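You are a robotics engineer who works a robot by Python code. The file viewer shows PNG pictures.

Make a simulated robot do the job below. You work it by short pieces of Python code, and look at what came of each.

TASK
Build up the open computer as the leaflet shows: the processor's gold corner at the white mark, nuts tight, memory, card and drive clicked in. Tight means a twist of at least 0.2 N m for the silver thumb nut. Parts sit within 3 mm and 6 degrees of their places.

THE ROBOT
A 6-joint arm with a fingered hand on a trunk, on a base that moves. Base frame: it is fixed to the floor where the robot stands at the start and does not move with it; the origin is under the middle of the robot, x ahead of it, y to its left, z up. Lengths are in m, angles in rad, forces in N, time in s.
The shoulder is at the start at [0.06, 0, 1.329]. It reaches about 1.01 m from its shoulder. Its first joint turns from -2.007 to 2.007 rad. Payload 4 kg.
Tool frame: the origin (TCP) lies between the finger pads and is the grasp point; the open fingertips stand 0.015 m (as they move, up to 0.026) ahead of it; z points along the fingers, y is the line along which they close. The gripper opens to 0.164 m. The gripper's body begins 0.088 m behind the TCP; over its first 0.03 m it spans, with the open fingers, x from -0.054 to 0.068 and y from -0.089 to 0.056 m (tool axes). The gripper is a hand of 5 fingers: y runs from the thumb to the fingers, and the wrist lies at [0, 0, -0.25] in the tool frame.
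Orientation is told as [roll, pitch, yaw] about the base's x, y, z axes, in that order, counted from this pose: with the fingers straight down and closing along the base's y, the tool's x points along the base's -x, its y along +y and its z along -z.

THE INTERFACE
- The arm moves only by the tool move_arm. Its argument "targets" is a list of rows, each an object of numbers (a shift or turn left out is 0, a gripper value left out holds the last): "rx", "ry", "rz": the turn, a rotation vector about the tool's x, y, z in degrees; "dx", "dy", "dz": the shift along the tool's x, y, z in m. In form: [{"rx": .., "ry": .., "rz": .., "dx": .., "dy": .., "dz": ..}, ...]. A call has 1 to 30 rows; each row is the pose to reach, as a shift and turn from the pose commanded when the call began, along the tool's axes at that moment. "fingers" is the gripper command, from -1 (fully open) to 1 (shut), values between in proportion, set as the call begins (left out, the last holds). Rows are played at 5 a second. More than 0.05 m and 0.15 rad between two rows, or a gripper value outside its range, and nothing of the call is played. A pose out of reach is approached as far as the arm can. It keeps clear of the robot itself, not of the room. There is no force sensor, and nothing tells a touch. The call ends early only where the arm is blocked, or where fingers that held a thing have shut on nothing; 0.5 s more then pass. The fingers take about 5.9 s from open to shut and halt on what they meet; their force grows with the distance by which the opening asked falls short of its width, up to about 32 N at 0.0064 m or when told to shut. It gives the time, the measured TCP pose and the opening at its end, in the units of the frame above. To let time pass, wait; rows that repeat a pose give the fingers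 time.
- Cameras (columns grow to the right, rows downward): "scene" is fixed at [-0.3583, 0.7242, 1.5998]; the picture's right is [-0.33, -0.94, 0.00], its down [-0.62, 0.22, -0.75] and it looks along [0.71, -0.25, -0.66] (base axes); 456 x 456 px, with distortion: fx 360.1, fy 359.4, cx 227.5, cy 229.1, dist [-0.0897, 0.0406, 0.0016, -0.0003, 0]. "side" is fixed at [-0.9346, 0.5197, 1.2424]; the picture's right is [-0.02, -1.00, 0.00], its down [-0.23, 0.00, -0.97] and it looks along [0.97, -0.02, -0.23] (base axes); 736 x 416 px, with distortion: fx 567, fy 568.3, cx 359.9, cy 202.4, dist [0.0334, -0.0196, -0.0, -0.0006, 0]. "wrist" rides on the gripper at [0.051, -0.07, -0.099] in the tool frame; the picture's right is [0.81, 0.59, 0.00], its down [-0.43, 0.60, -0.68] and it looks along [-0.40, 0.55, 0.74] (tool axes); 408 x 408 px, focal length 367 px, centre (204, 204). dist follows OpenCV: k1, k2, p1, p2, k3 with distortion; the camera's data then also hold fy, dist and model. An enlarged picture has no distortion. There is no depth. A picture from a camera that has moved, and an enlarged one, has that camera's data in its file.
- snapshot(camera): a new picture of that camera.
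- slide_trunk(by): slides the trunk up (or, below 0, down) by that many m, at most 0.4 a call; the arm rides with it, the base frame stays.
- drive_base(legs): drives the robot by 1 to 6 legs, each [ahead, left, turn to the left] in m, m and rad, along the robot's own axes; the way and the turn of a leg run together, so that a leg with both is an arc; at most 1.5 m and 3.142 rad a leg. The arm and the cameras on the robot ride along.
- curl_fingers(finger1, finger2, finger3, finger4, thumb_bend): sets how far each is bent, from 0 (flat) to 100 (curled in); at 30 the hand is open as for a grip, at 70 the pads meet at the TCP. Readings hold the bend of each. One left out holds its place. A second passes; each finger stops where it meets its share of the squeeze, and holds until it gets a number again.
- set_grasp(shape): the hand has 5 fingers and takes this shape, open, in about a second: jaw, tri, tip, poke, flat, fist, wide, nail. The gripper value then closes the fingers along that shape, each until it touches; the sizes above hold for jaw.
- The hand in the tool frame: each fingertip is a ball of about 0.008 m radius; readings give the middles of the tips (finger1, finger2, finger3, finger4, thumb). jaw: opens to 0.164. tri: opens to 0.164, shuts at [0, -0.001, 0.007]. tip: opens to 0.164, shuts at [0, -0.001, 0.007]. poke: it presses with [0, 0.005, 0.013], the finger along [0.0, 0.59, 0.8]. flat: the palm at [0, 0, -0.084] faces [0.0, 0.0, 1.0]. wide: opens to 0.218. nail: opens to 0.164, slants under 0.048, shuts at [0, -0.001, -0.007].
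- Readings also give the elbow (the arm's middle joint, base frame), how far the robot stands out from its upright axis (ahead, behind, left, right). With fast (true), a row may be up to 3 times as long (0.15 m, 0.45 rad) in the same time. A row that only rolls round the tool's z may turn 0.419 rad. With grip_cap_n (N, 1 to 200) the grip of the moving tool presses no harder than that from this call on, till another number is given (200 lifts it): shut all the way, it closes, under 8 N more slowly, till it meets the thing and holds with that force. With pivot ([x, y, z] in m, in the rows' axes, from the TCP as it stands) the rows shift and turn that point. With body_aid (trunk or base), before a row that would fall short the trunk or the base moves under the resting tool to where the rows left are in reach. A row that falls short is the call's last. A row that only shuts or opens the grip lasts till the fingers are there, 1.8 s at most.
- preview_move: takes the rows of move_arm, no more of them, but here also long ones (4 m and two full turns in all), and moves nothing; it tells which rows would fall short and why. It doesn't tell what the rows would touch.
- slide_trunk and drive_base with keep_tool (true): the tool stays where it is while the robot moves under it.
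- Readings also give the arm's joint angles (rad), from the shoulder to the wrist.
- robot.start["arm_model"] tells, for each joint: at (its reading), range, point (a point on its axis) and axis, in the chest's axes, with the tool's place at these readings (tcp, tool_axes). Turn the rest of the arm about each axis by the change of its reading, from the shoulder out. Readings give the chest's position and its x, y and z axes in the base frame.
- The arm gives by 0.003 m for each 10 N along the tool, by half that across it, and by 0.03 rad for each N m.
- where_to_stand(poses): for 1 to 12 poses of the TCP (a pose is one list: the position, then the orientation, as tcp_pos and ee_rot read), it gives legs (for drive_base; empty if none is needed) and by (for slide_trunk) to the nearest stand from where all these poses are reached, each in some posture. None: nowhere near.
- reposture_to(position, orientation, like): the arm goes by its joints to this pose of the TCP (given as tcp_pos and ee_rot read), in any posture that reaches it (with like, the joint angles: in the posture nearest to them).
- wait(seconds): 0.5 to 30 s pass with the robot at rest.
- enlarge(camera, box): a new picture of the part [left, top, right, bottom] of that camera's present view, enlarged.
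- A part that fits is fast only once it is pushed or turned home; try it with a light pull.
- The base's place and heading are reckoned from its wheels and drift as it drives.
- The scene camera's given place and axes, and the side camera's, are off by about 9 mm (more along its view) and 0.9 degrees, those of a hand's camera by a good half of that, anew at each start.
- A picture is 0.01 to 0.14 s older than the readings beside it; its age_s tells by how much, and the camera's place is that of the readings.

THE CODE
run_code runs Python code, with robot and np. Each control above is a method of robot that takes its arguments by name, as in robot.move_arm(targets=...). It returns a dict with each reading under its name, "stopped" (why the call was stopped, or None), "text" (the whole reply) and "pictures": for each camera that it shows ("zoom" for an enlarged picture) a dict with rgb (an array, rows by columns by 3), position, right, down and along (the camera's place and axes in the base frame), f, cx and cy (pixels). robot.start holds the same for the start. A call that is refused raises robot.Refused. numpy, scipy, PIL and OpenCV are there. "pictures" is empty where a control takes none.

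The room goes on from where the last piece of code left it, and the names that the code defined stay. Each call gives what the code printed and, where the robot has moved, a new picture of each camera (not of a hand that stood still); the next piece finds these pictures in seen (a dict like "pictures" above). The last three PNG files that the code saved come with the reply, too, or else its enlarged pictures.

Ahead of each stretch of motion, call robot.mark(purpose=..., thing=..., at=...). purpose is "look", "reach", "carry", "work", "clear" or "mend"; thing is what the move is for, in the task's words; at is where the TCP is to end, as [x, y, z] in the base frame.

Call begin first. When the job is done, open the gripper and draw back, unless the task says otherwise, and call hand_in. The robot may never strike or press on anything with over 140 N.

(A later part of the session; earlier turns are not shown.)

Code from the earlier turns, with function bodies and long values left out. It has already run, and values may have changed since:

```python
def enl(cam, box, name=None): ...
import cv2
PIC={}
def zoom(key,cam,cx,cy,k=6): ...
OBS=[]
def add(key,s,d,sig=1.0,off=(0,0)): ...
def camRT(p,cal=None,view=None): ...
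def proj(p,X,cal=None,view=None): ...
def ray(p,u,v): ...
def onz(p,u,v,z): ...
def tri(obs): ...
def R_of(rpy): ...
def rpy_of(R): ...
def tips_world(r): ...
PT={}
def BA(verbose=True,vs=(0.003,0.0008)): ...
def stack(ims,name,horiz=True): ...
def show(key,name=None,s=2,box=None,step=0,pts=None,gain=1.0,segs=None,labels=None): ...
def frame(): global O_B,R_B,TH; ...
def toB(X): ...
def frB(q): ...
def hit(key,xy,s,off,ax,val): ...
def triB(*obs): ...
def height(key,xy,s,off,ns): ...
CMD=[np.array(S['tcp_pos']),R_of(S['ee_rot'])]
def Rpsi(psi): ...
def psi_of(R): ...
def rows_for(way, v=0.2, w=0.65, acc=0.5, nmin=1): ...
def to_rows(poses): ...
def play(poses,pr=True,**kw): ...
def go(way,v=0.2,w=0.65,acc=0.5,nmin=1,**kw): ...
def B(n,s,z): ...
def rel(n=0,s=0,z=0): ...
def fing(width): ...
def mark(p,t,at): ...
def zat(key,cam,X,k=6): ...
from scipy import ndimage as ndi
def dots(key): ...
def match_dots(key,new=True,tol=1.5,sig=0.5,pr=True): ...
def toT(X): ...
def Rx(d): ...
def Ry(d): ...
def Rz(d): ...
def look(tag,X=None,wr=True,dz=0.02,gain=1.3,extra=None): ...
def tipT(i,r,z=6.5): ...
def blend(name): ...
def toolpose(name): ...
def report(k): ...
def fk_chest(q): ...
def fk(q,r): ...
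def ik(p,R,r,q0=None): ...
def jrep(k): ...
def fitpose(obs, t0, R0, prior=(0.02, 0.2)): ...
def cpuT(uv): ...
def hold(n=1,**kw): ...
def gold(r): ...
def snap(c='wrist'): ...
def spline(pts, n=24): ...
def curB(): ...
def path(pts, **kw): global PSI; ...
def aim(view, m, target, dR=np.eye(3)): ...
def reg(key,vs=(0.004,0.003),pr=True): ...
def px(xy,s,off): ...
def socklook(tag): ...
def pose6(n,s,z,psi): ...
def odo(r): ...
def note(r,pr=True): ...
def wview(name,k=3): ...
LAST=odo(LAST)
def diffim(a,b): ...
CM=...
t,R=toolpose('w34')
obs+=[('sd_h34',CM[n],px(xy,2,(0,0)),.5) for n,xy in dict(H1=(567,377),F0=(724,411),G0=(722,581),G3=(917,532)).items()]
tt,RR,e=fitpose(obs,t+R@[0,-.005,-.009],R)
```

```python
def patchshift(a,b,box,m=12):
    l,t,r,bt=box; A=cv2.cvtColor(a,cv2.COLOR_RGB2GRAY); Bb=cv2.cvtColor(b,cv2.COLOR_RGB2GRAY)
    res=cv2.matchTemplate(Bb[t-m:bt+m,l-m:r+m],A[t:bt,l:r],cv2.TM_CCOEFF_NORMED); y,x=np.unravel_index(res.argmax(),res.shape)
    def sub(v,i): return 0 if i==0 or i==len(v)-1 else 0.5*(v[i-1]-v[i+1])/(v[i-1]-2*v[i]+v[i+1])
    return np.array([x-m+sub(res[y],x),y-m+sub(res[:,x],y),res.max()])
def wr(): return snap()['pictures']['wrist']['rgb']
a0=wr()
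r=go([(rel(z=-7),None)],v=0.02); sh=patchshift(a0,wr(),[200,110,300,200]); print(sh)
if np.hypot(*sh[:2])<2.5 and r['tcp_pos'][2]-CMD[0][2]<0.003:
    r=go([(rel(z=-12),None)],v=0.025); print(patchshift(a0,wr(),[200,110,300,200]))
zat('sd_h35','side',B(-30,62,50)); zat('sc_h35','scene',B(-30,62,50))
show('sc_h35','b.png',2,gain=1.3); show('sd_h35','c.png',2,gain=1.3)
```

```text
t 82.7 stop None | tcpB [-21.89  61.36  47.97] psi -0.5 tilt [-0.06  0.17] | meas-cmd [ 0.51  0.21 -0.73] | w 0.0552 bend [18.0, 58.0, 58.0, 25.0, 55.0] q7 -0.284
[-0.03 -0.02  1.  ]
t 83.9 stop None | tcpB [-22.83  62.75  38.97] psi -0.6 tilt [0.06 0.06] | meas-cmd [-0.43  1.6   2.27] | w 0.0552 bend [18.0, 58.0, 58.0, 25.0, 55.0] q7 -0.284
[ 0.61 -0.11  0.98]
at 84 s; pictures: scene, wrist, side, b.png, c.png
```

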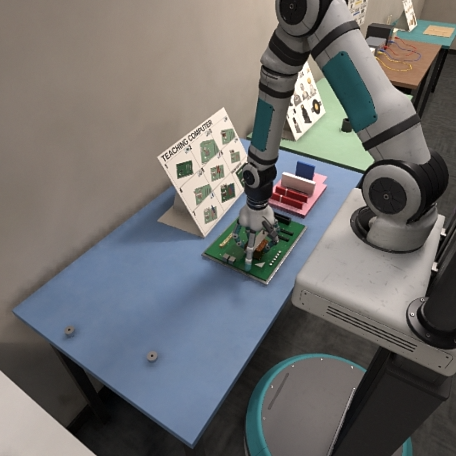

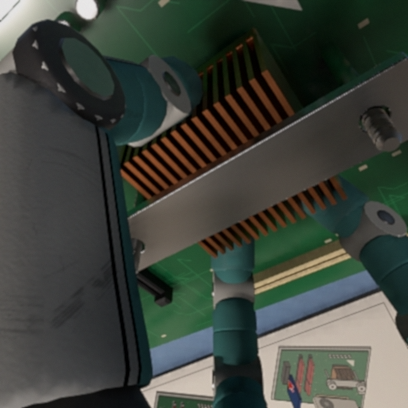

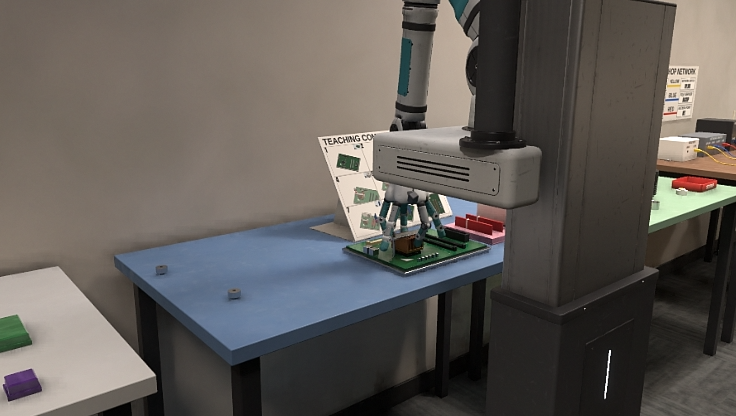

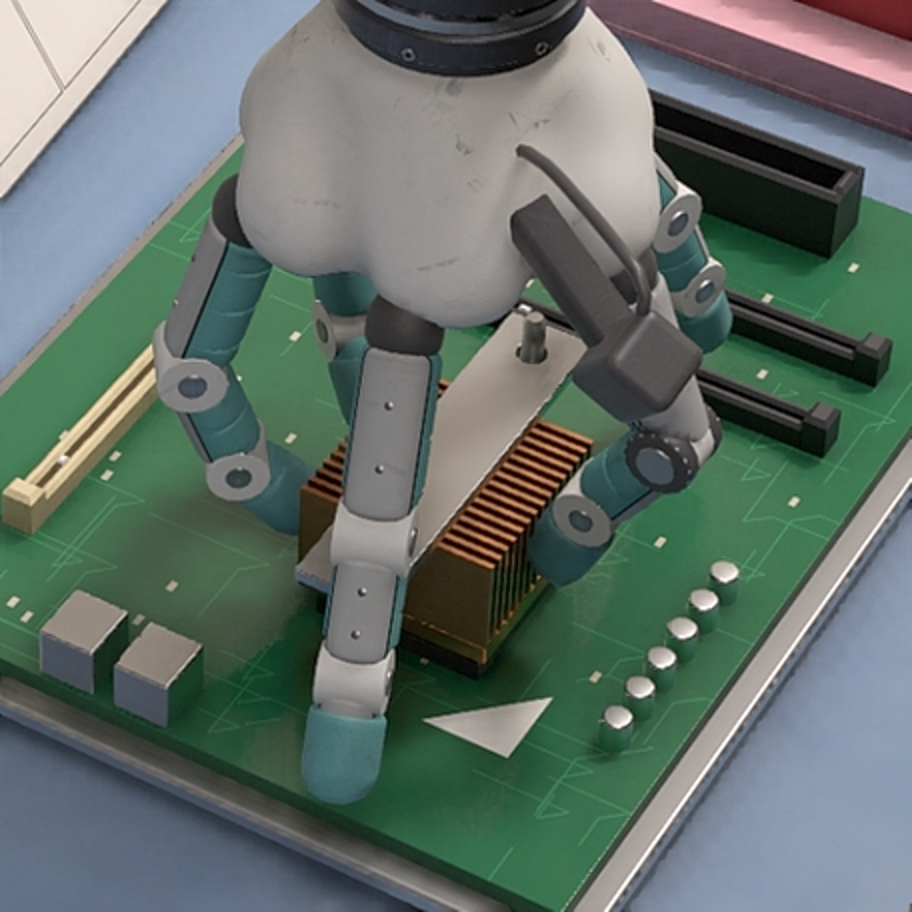

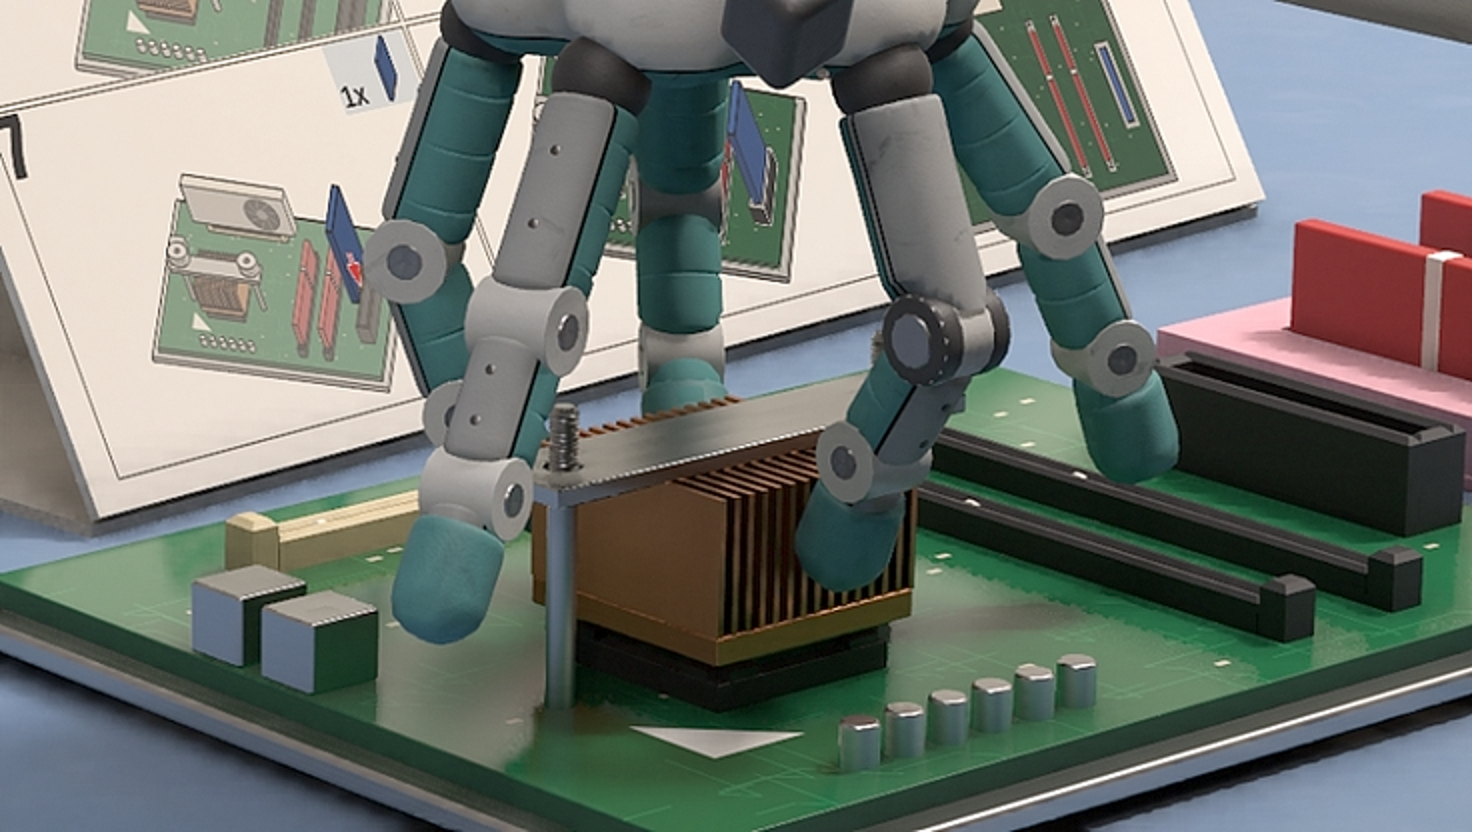

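```python
for n in ['N1','N2']: print(n,toB(PT[n])*1000)
c=toB(PT['N1'])*1000
L=hit('sd_n',(1084.5,527),2,(0,0),2,c[2]); Rr=hit('sd_n',(1239.5,518),2,(0,0),2,c[2]); print('diam',np.linalg.norm(L-Rr))
f=hit('sd_n',(1158,551),2,(0,0),2,c[2]); print('front',f,np.linalg.norm(f-c),height('sd_n',(1161,614),2,(0,0),f))
mark('clear','cooler',B(-20,75,100))
note(robot.set_grasp(shape='jaw')); PSI=psi_of(CMD[1])
r=path([(-23,61,92,3)],v=0.12,acc=0.3)
zat('sd_h35','side',B(-30,62,40)); zat('sc_h35','scene',B(-30,62,40)); wview('w35')
mark('reach','thumb nut',B(c[0],c[1],2))
r=path([(-10,200,110,30),(c[0],c[1],70,85),(c[0],c[1],35,85)],v=0.13,acc=0.7,fingers=fing(0.042))
print(np.array(r['fingertips'])*1000)
look('36',X=B(c[0],c[1],20))
```

```text
N1 [ 13.48 495.13   0.13]
N2 [240.27 555.47   0.13]
diam 24.996028628603753
front [  2.65 501.2    0.13] 12.41647753252049 [  2.65 501.21 -10.84]
t 84.8 stop None | tcpB [-23.38  61.26  37.47] psi -0.5 tilt [-0.06  0.17] | meas-cmd [-0.98  0.11  0.77] | w 0.1545 bend [28.0, 31.0, 32.0, 29.0, 33.0] q7 -0.288
t 86.2 stop None | tcpB [-22.22  61.75  90.97] psi 3.0 tilt [ 0.06 -0.05] | meas-cmd [ 0.78  0.75 -1.03] | w 0.1638 bend [28.0, 30.0, 30.0, 30.0, 30.0] q7 -0.328
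t 91.2 stop None | tcpB [ 13.32 494.74  34.37] psi 84.9 tilt [-0.22  0.13] | meas-cmd [-0.15 -0.39 -0.63] | w 0.0419 bend [60.0, 60.0, 60.0, 60.0, 60.0] q7 -0.756
[[ 27.6  -9.1   6.5]
 [ 17.   23.2   6.2]
 [-16.3  22.4   6.2]
 [-27.1  -9.7   6.2]
 [ -0.4 -28.9   7.2]]
at 91 s; pictures: scene, wrist, side, a.png, b.png, c.png
```

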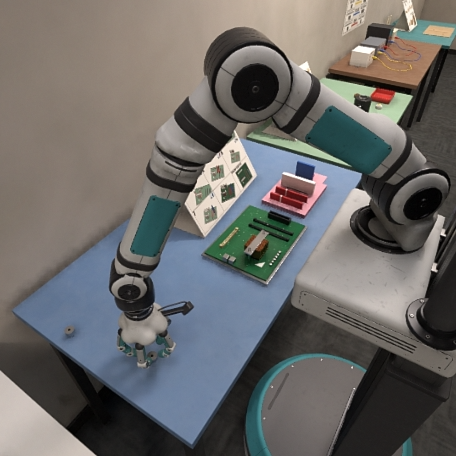

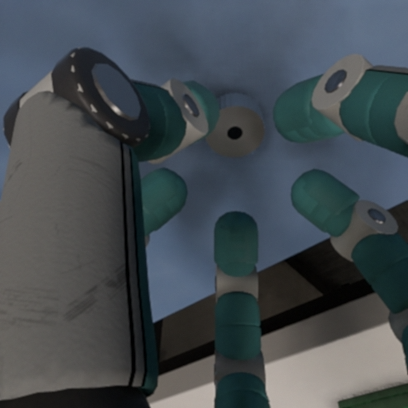

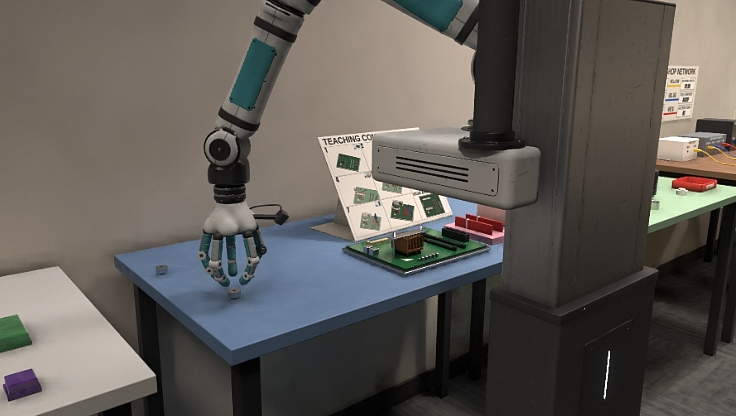

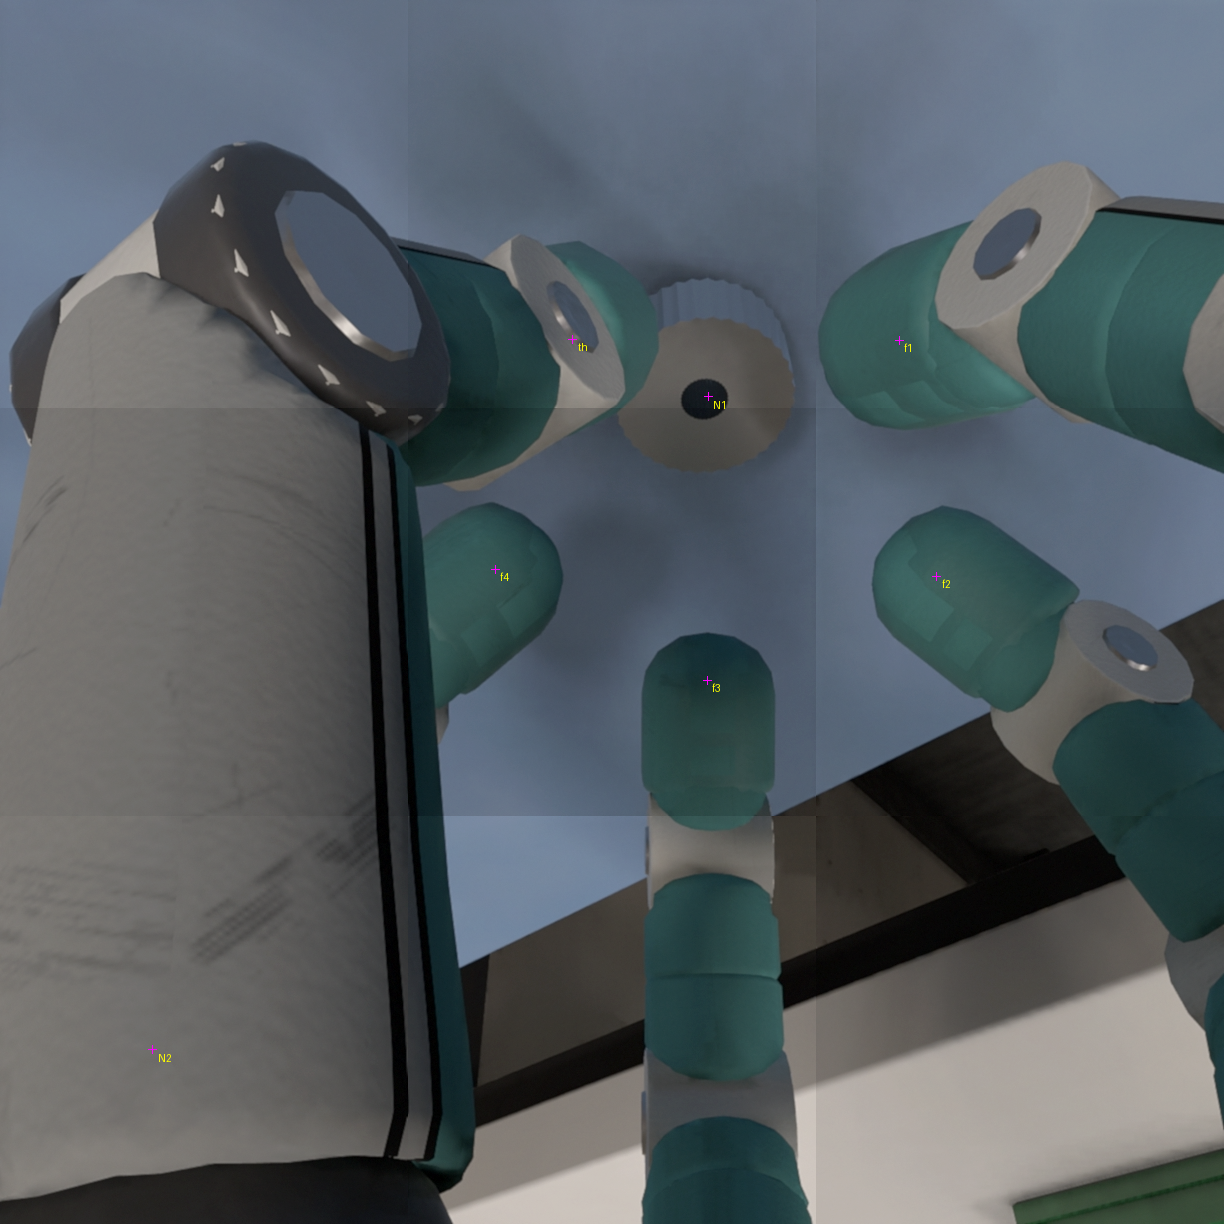

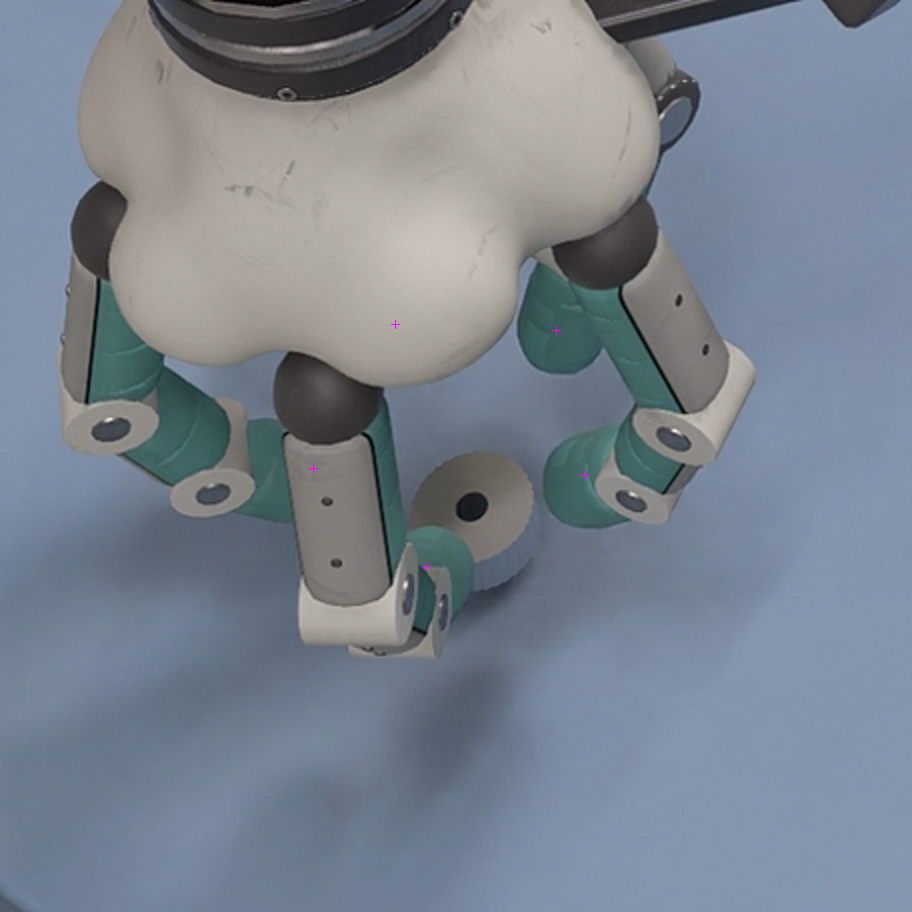

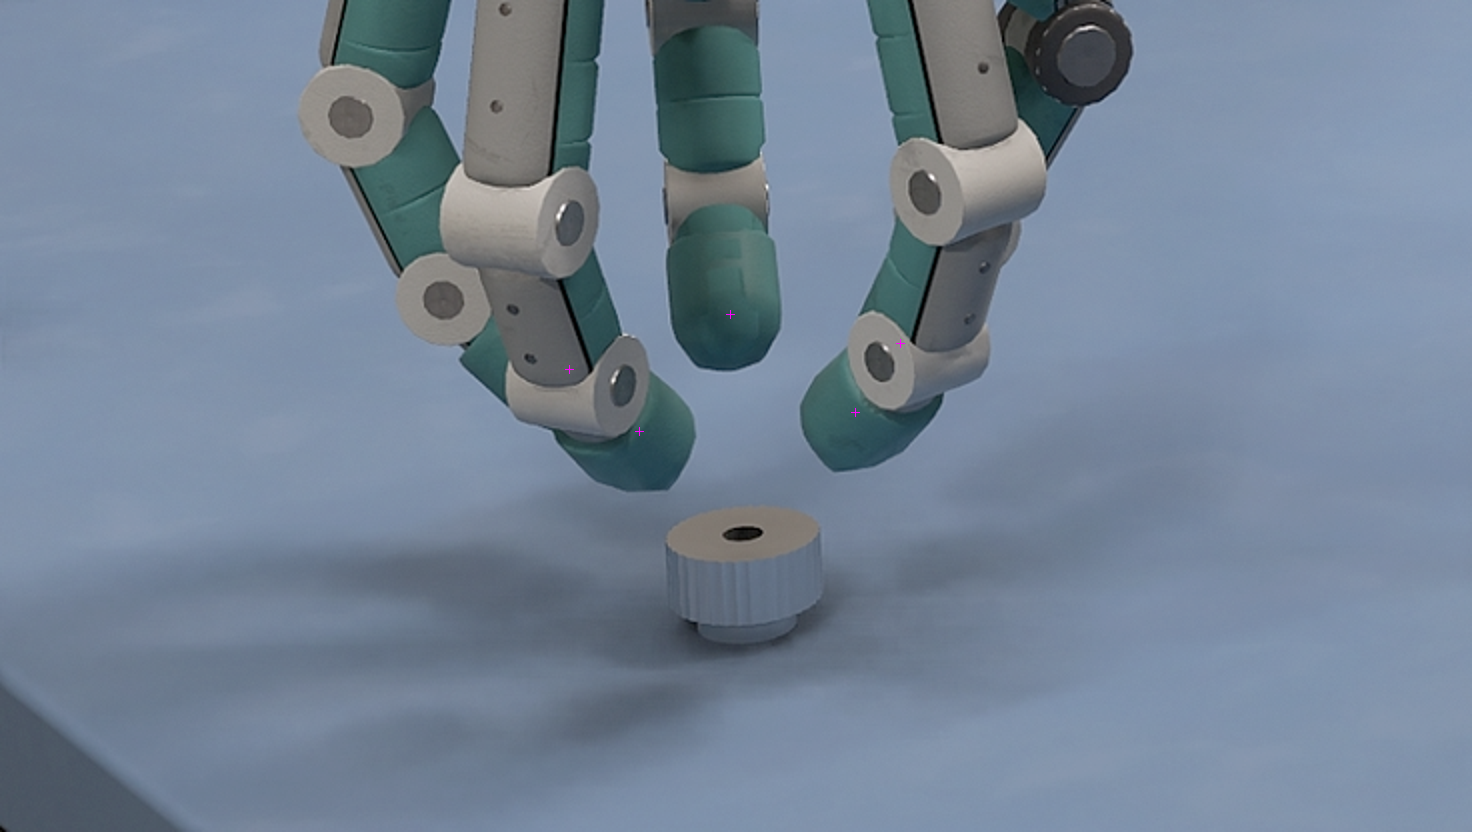

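```python
r=go([(rel(z=-33),None)],v=0.06,fingers=fing(0.034))
wview('w37')
r=hold(1,fingers=1,grip_cap_n=10); print(np.array(r['fingertips'])*1000)
mark('carry','thumb nut',B(-30,106,80))
r=go([(rel(z=12),None)],v=0.04); print(np.array(r['fingertips'])*1000)
wview('w38'); stack([show('w37',None,1.5,[450,280,1000,760],gain=1.3),show('w38',None,1.5,[450,280,1000,760],gain=1.3)],'a.png')
zat('sd_h6','side',LAST['tcp_pos']); show('sd_h6','c.png',2,gain=1.3)
```

```text
t 93.4 stop None | tcpB [ 14.56 495.16   1.87] psi 84.9 tilt [-0.22  0.13] | meas-cmd [ 1.08  0.03 -0.13] | w 0.034 bend [62.0, 62.0, 62.0, 62.0, 62.0] q7 -0.757
t 94.9 stop None | tcpB [ 14.62 495.24   1.67] psi 84.9 tilt [-0.22  0.13] | meas-cmd [ 1.14  0.11 -0.33] | w 0.0195 bend [66.0, 65.0, 65.0, 66.0, 65.0] q7 -0.756
[[ 14.5  -4.6   6.6]
 [ 10.   15.3   5.5]
 [-10.5  14.8   6.3]
 [-17.8  -5.9   6.2]
 [  0.1 -17.4   5.6]]
t 95.9 stop None | tcpB [ 13.92 495.16  15.67] psi 84.9 tilt [-0.22  0.13] | meas-cmd [0.44 0.03 1.67] | w 0.0193 bend [66.0, 65.0, 65.0, 66.0, 65.0] q7 -0.754
[[ 14.5  -4.6   6.6]
 [ 10.   15.3   5.5]
 [-10.5  14.8   6.3]
 [-17.8  -5.9   6.2]
 [  0.1 -17.4   5.6]]
at 96 s; pictures: scene, wrist, side, a.png, c.png
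```

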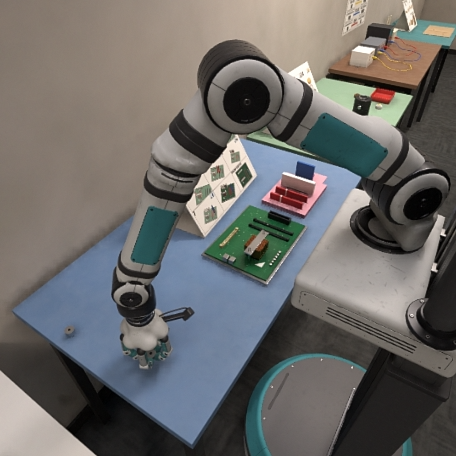

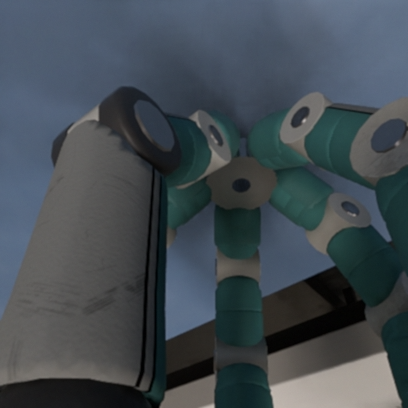

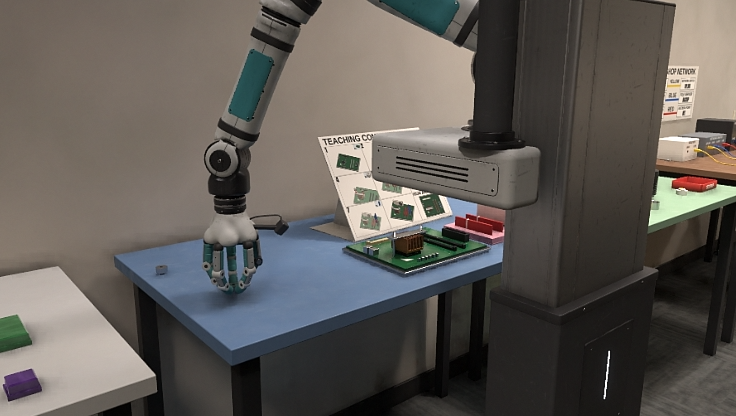

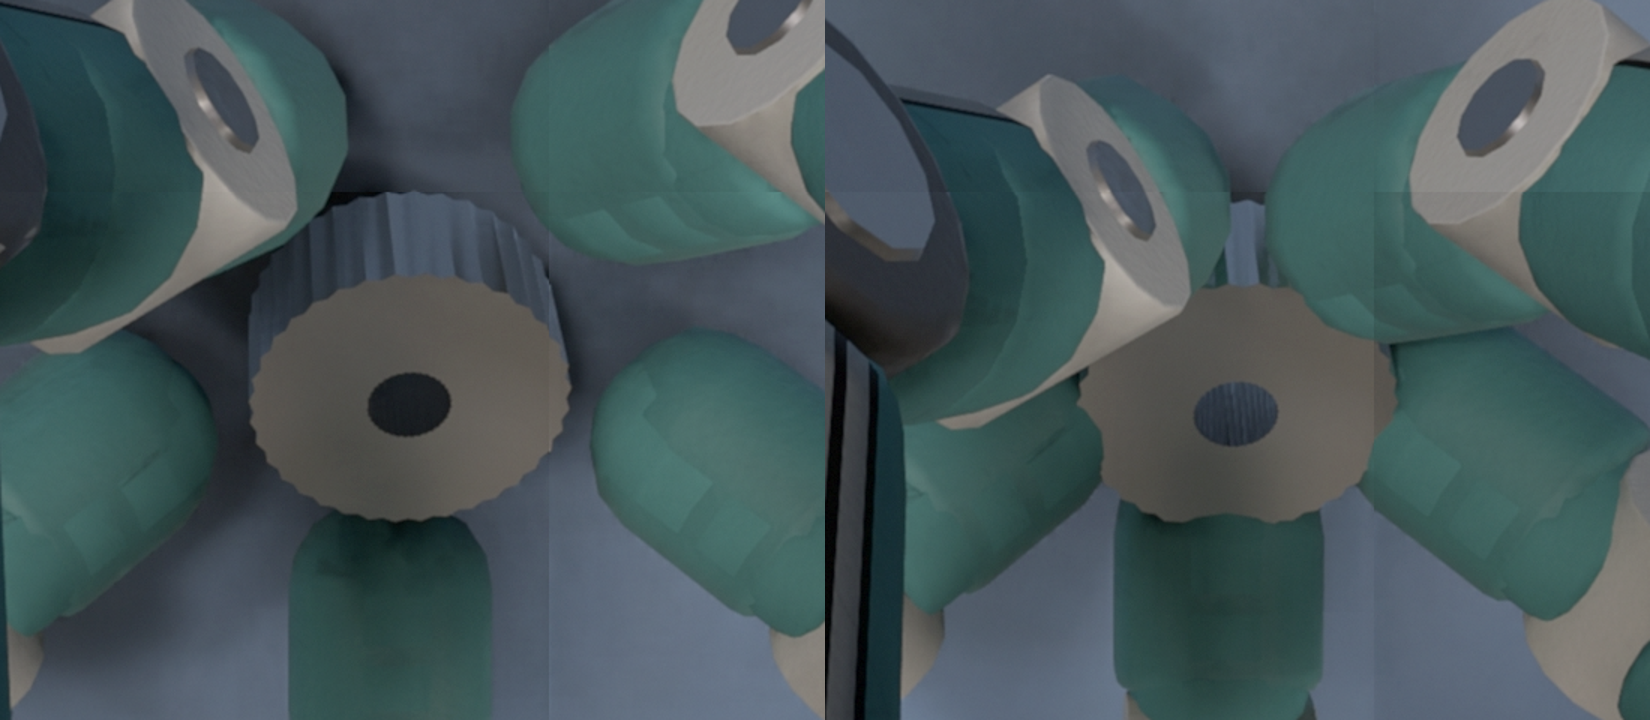

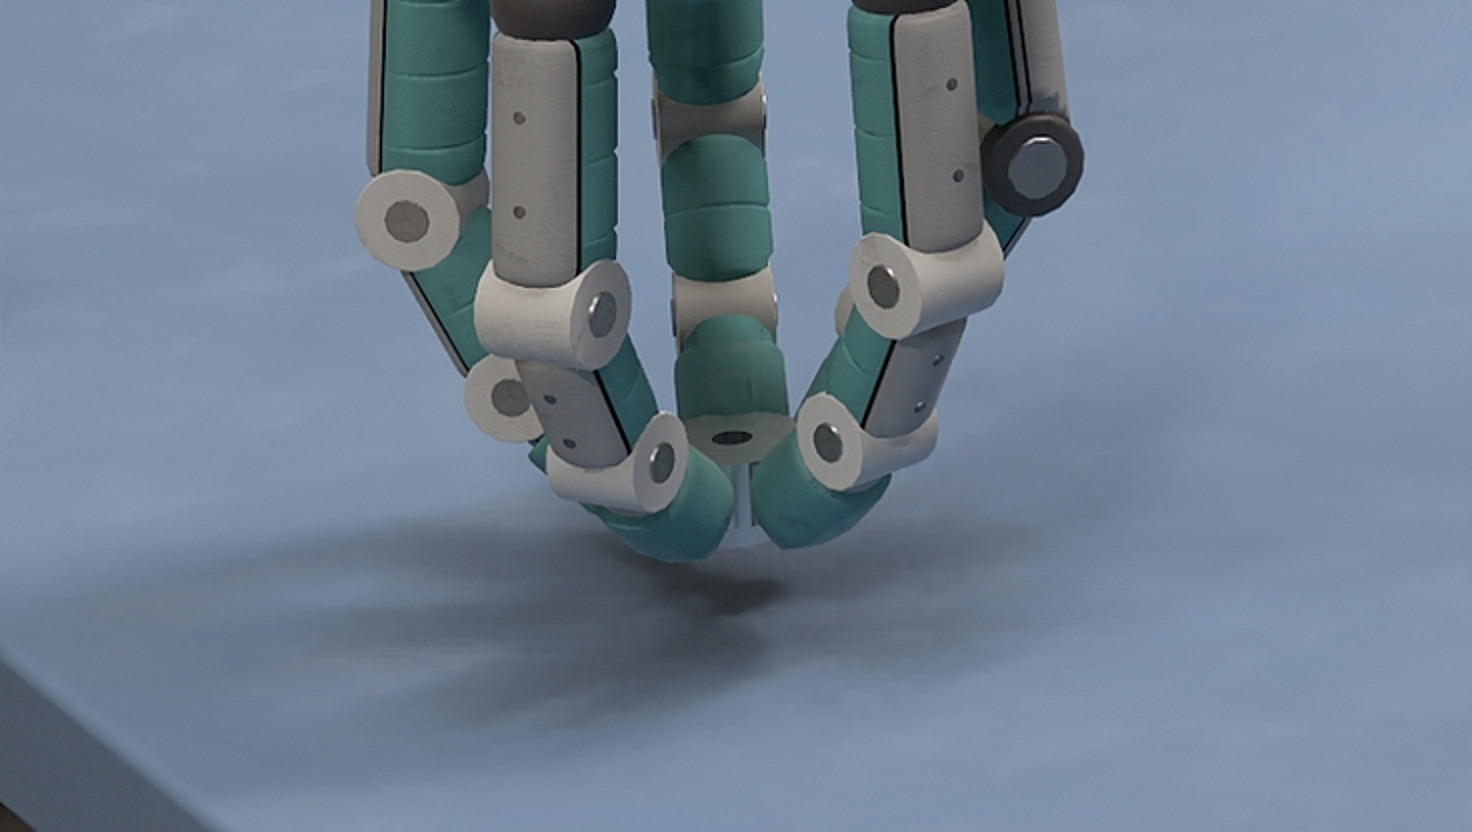

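```python
def hitT(uv,z):
    t,d=ray('T',*uv); return (t+d*(z/1000-t[2])/d[2])*1000
print(hitT((723,549.5),1.6),hitT((724,556),1.2))
r=path([(10,480,100,90),(-30,106.1,105,140),(-30,106.1,83,140)],v=0.16,acc=0.7)
print(np.array(r['fingertips'])*1000)
look('39',X=B(-30,106,70)); match_dots('w39',tol=2); reg('w39')
```

```text
[-0.5   0.12  1.6 ] [-0.77  0.73  1.2 ]
t 99.9 stop None | tcpB [-29.22 104.8   85.17] psi 140.0 tilt [ 0.01 -0.08] | meas-cmd [ 0.78 -1.3   2.17] | w 0.0201 bend [66.0, 65.0, 65.0, 66.0, 65.0] q7 -2.601
[[ 15.   -4.8   6.1]
 [ 10.   15.3   5.5]
 [-10.5  14.8   6.3]
 [-16.5  -4.2   5.6]
 [  0.1 -17.4   5.6]]
w39 dots 7 matched 6 shift [-1.25 -0.72  0.03] area 7.143633908201216
w39 6 pts rms 0.16 []
w39 true [-30.93 104.11  84.61] psi 139.97 tilt [-0.07 -0.08] | true-cmd [-0.93 -1.99  1.61] rot [-0.08  0.07 -0.03] | true-read [-1.71 -0.69 -0.56]
at 100 s; pictures: scene, wrist, side, a.png, b.png, c.png
```

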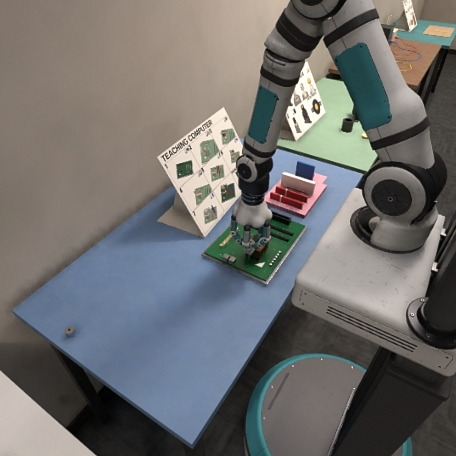

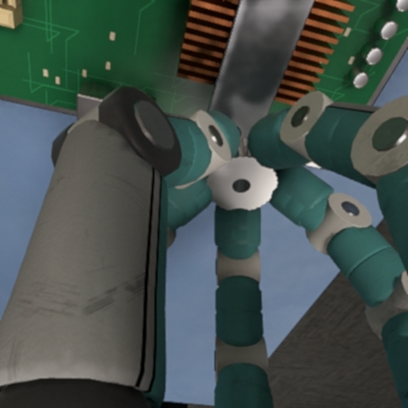

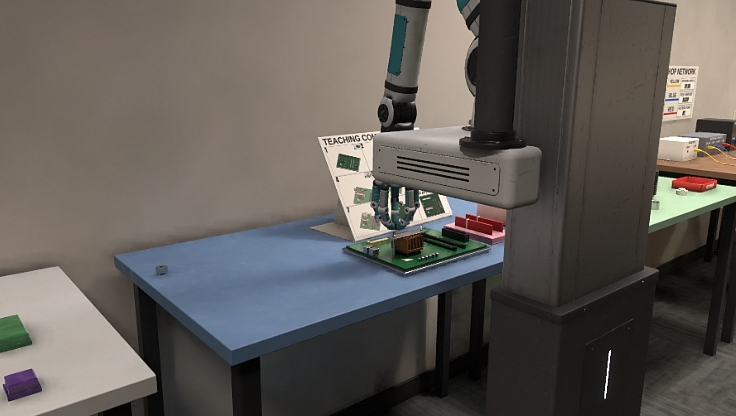

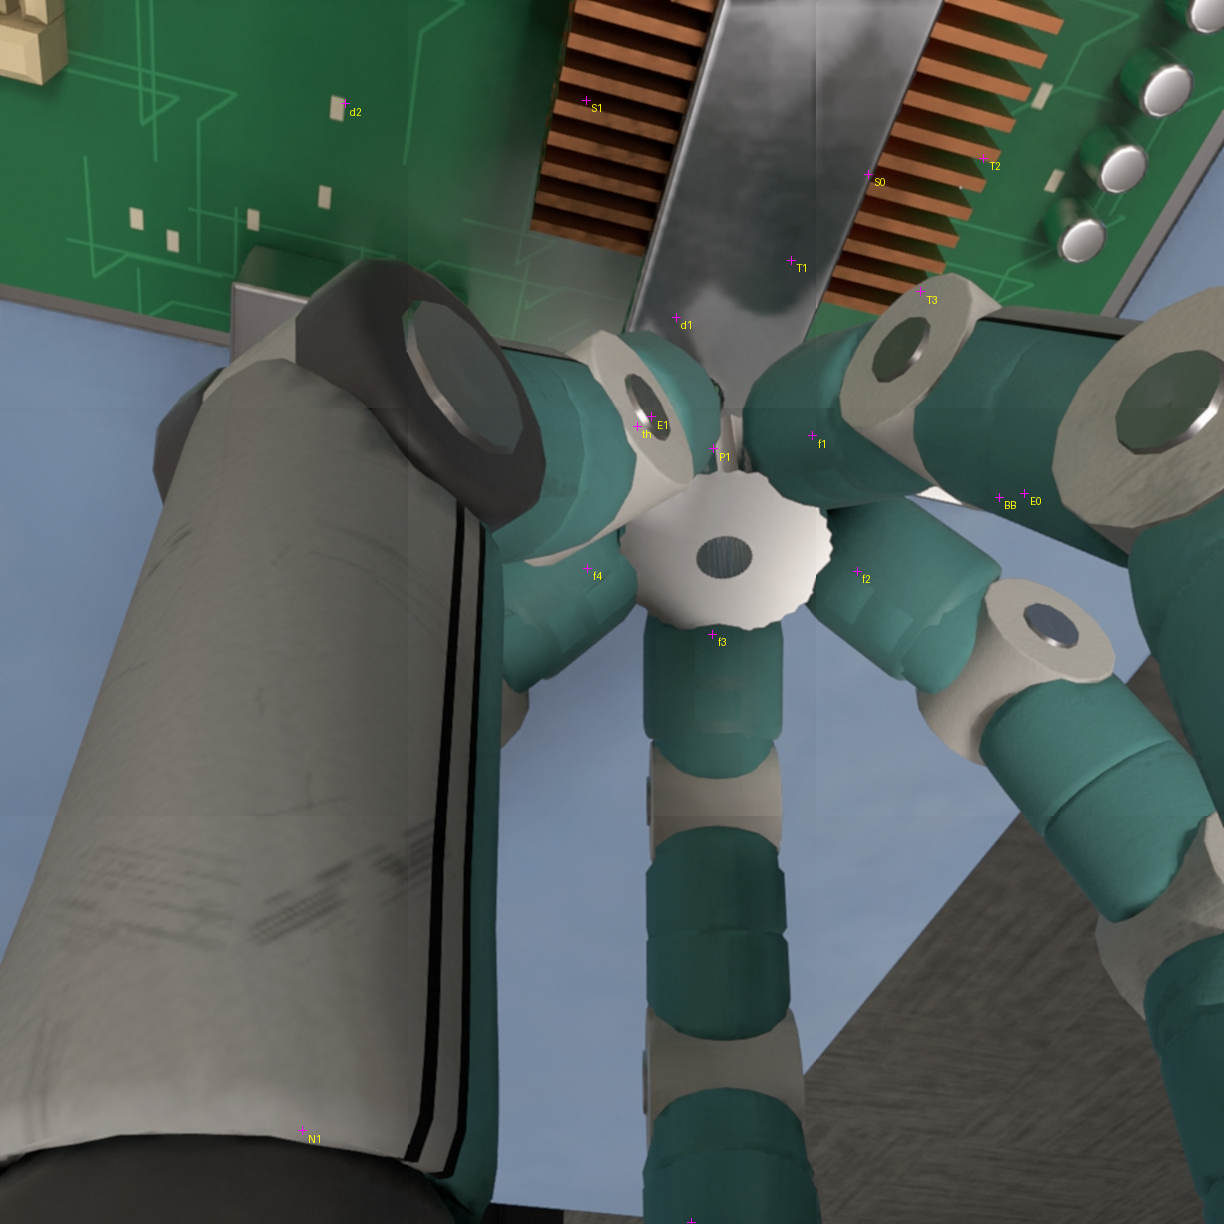

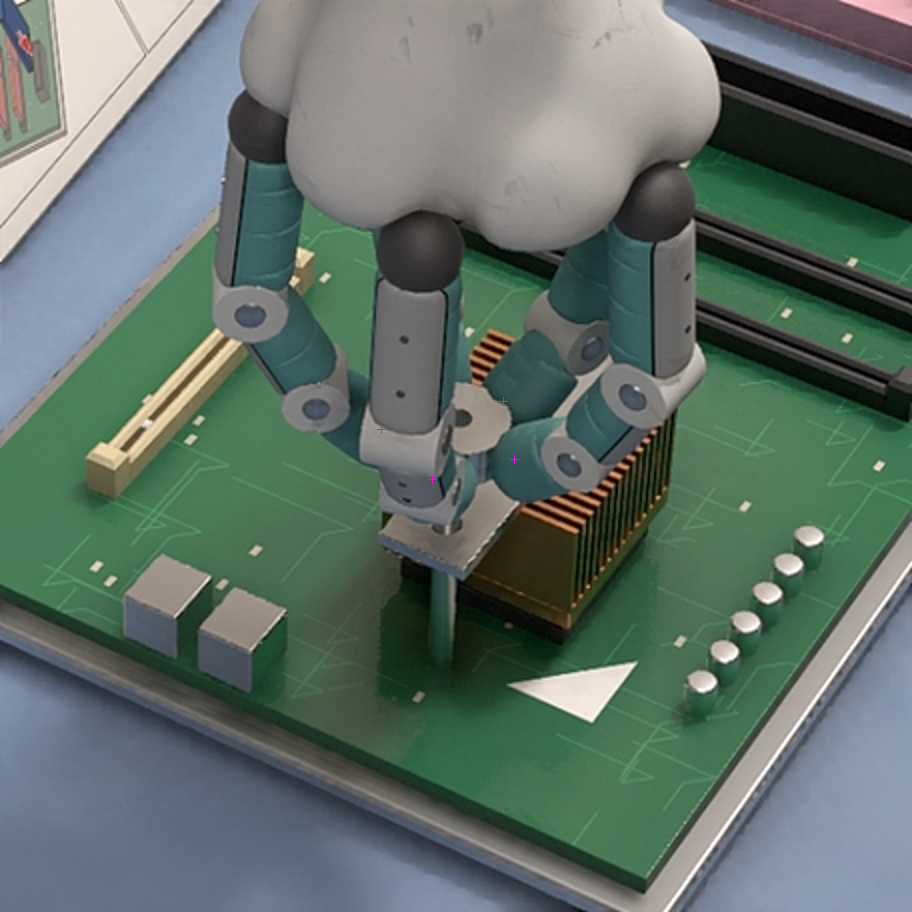

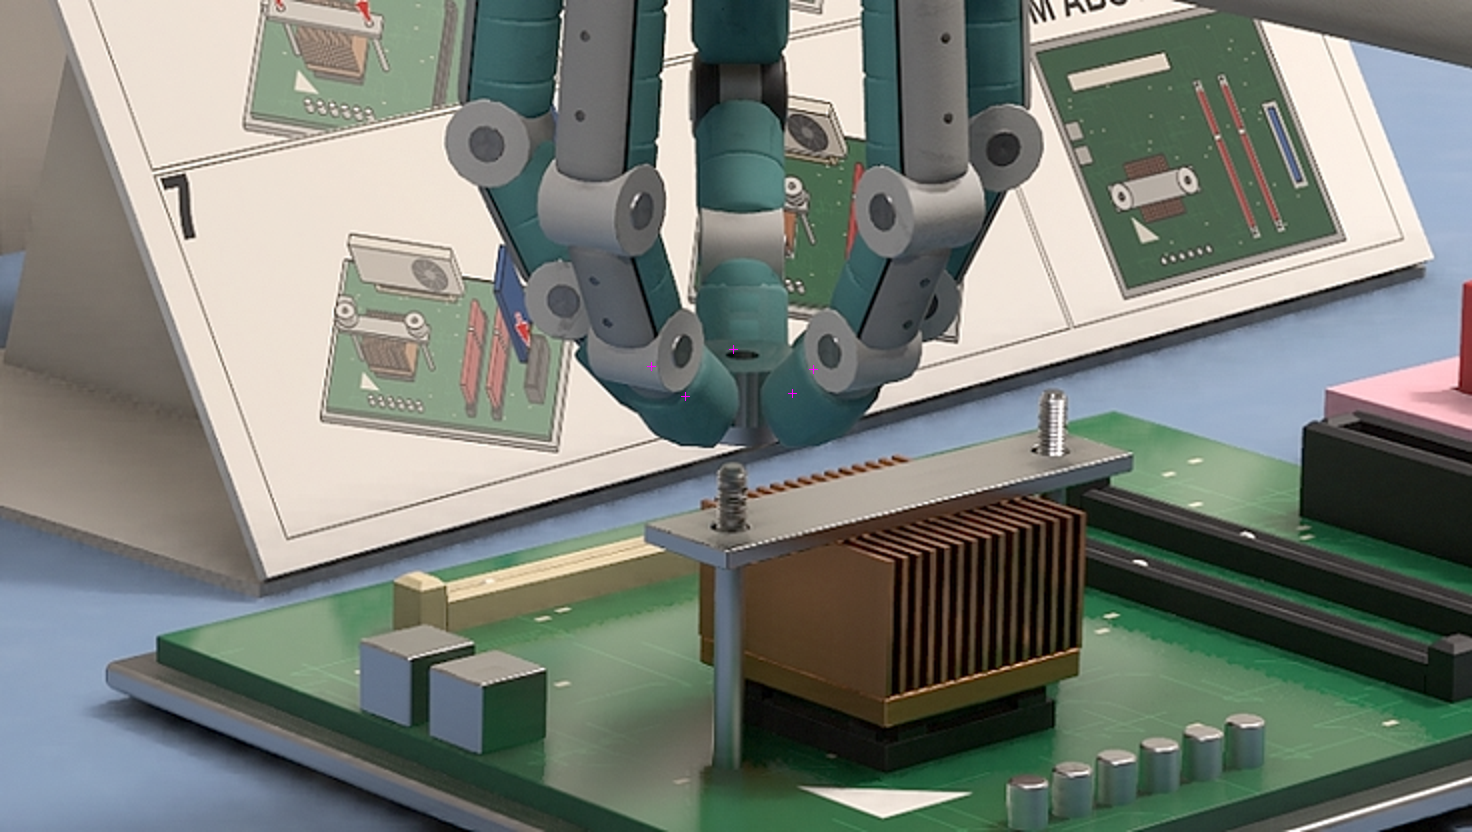

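```python
o=(0,0)
print(triB(('w39',(724.3,557),1,o),('sd_h39',(742.5,355),2,o)))
print(triB(('w39',(724.3,557),1,o),('sd_h39',(742.5,355),2,o),('sc_h39',(459,417),2,o)))
t,R=toolpose('w39'); X=B(*triB(('w39',(724.3,557),1,o),('sd_h39',(742.5,355),2,o))); print('tool',(X-t)@R*1000)
print('P1 in side',proj('sd_h39',PT['P1'])*2,'P2',proj('sd_h39',PT['P2'])*2)
show('sd_h39','a.png',10,[330,165,410,275],gain=1.6,pts=proj('sd_h39',np.array([PT['P1'],PT['P1']-[0,0,.013]])))
```

```text
[-30.98 105.16  83.63]
[-30.87 105.03  83.73]
tool [-0.78  0.71  0.98]
P1 in side [733.42 467.41] P2 [1053.8   392.81]
at 100 s; pictures: a.png
```

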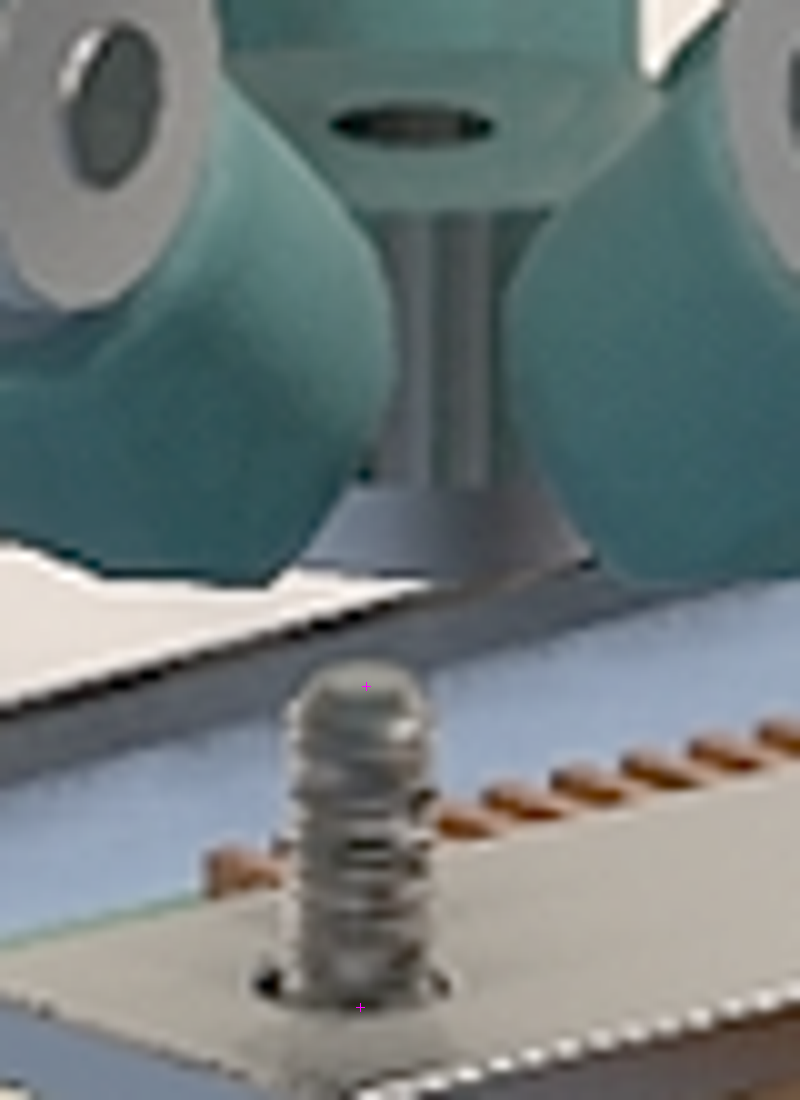

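```python
r=go([(rel(n=1.05,s=1.1,z=-3),None),(rel(n=1.05,s=1.1,z=-8.6),None)],v=0.015)
def hole(key,guess=(724,555)):
    a=cv2.cvtColor(PIC[key]['rgb'],cv2.COLOR_RGB2GRAY).astype(float); a=cv2.GaussianBlur(a,(0,0),1.0)
    best=None; th=np.linspace(0,2*np.pi,48,endpoint=False)
    def sc(c):
        f=lambda k: ndi.map_coordinates(a,[c[1]-.5+k*21.3*np.sin(th),c[0]-.5+k*28*np.cos(th)],order=1)
        o,i=f(1.1),f(0.9); return np.mean(np.clip((o-i)/(o+i+10),-.25,.25))
    C=[(x,y) for x in range(guess[0]-40,guess[0]+41,2) for y in range(guess[1]-50,guess[1]+51,2)]
    c=max(C,key=sc); C=[(c[0]+x,c[1]+y) for x in np.arange(-2,2.1,.5) for y in np.arange(-2,2.1,.5)]
    s=np.array([sc(q) for q in C]); w=np.clip(s-0.97*s.max(),0,None); return (np.array(C)*w[:,None]).sum(0)/w.sum(),s.max()
def nutlook(tag,P='P1',pics=True):
    wview('w'+tag); match_dots('w'+tag,tol=2,pr=False)
    if len([o for o in OBS if o[0]=='w'+tag and o[1] in PT])>=2: reg('w'+tag)
    c,s=hole('w'+tag); print('hole',c,'score %.2f'%s,'tool at z=1:',hitT(c,1.0))
    zat('sd_h'+tag,'side',PT[P]+[0,0,.009]); zat('sc_h'+tag,'scene',PT[P]+[0,0,.009])
    if pics:
        show('w'+tag,'a.png',0.8,gain=1.3,pts=[c])
        stack([show('sd_h'+tag,None,6,[300,150,440,290],gain=1.5),show('sc_h'+tag,None,6,[160,160,300,300],gain=1.5)],'b.png')
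    return c
c=nutlook('40')
```

```text
t 101.5 stop None | tcpB [-29.41 105.84  76.77] psi 139.8 tilt [-0.1  -0.21] | meas-cmd [-0.46 -1.36  2.37] | w 0.0198 bend [66.0, 65.0, 65.0, 66.0, 65.0] q7 -2.585
w40 5 pts rms 0.18 []
w40 true [-29.64 106.19  76.2 ] psi 139.88 tilt [-0.11 -0.19] | true-cmd [-0.69 -1.01  1.8 ] rot [-0.19  0.1  -0.12] | true-read [-0.23  0.35 -0.57]
hole [724.63 560.25] score 0.25 tool at z=1: [-0.98  1.17  1.  ]
at 101 s; pictures: scene, wrist, side, a.png, b.png
```

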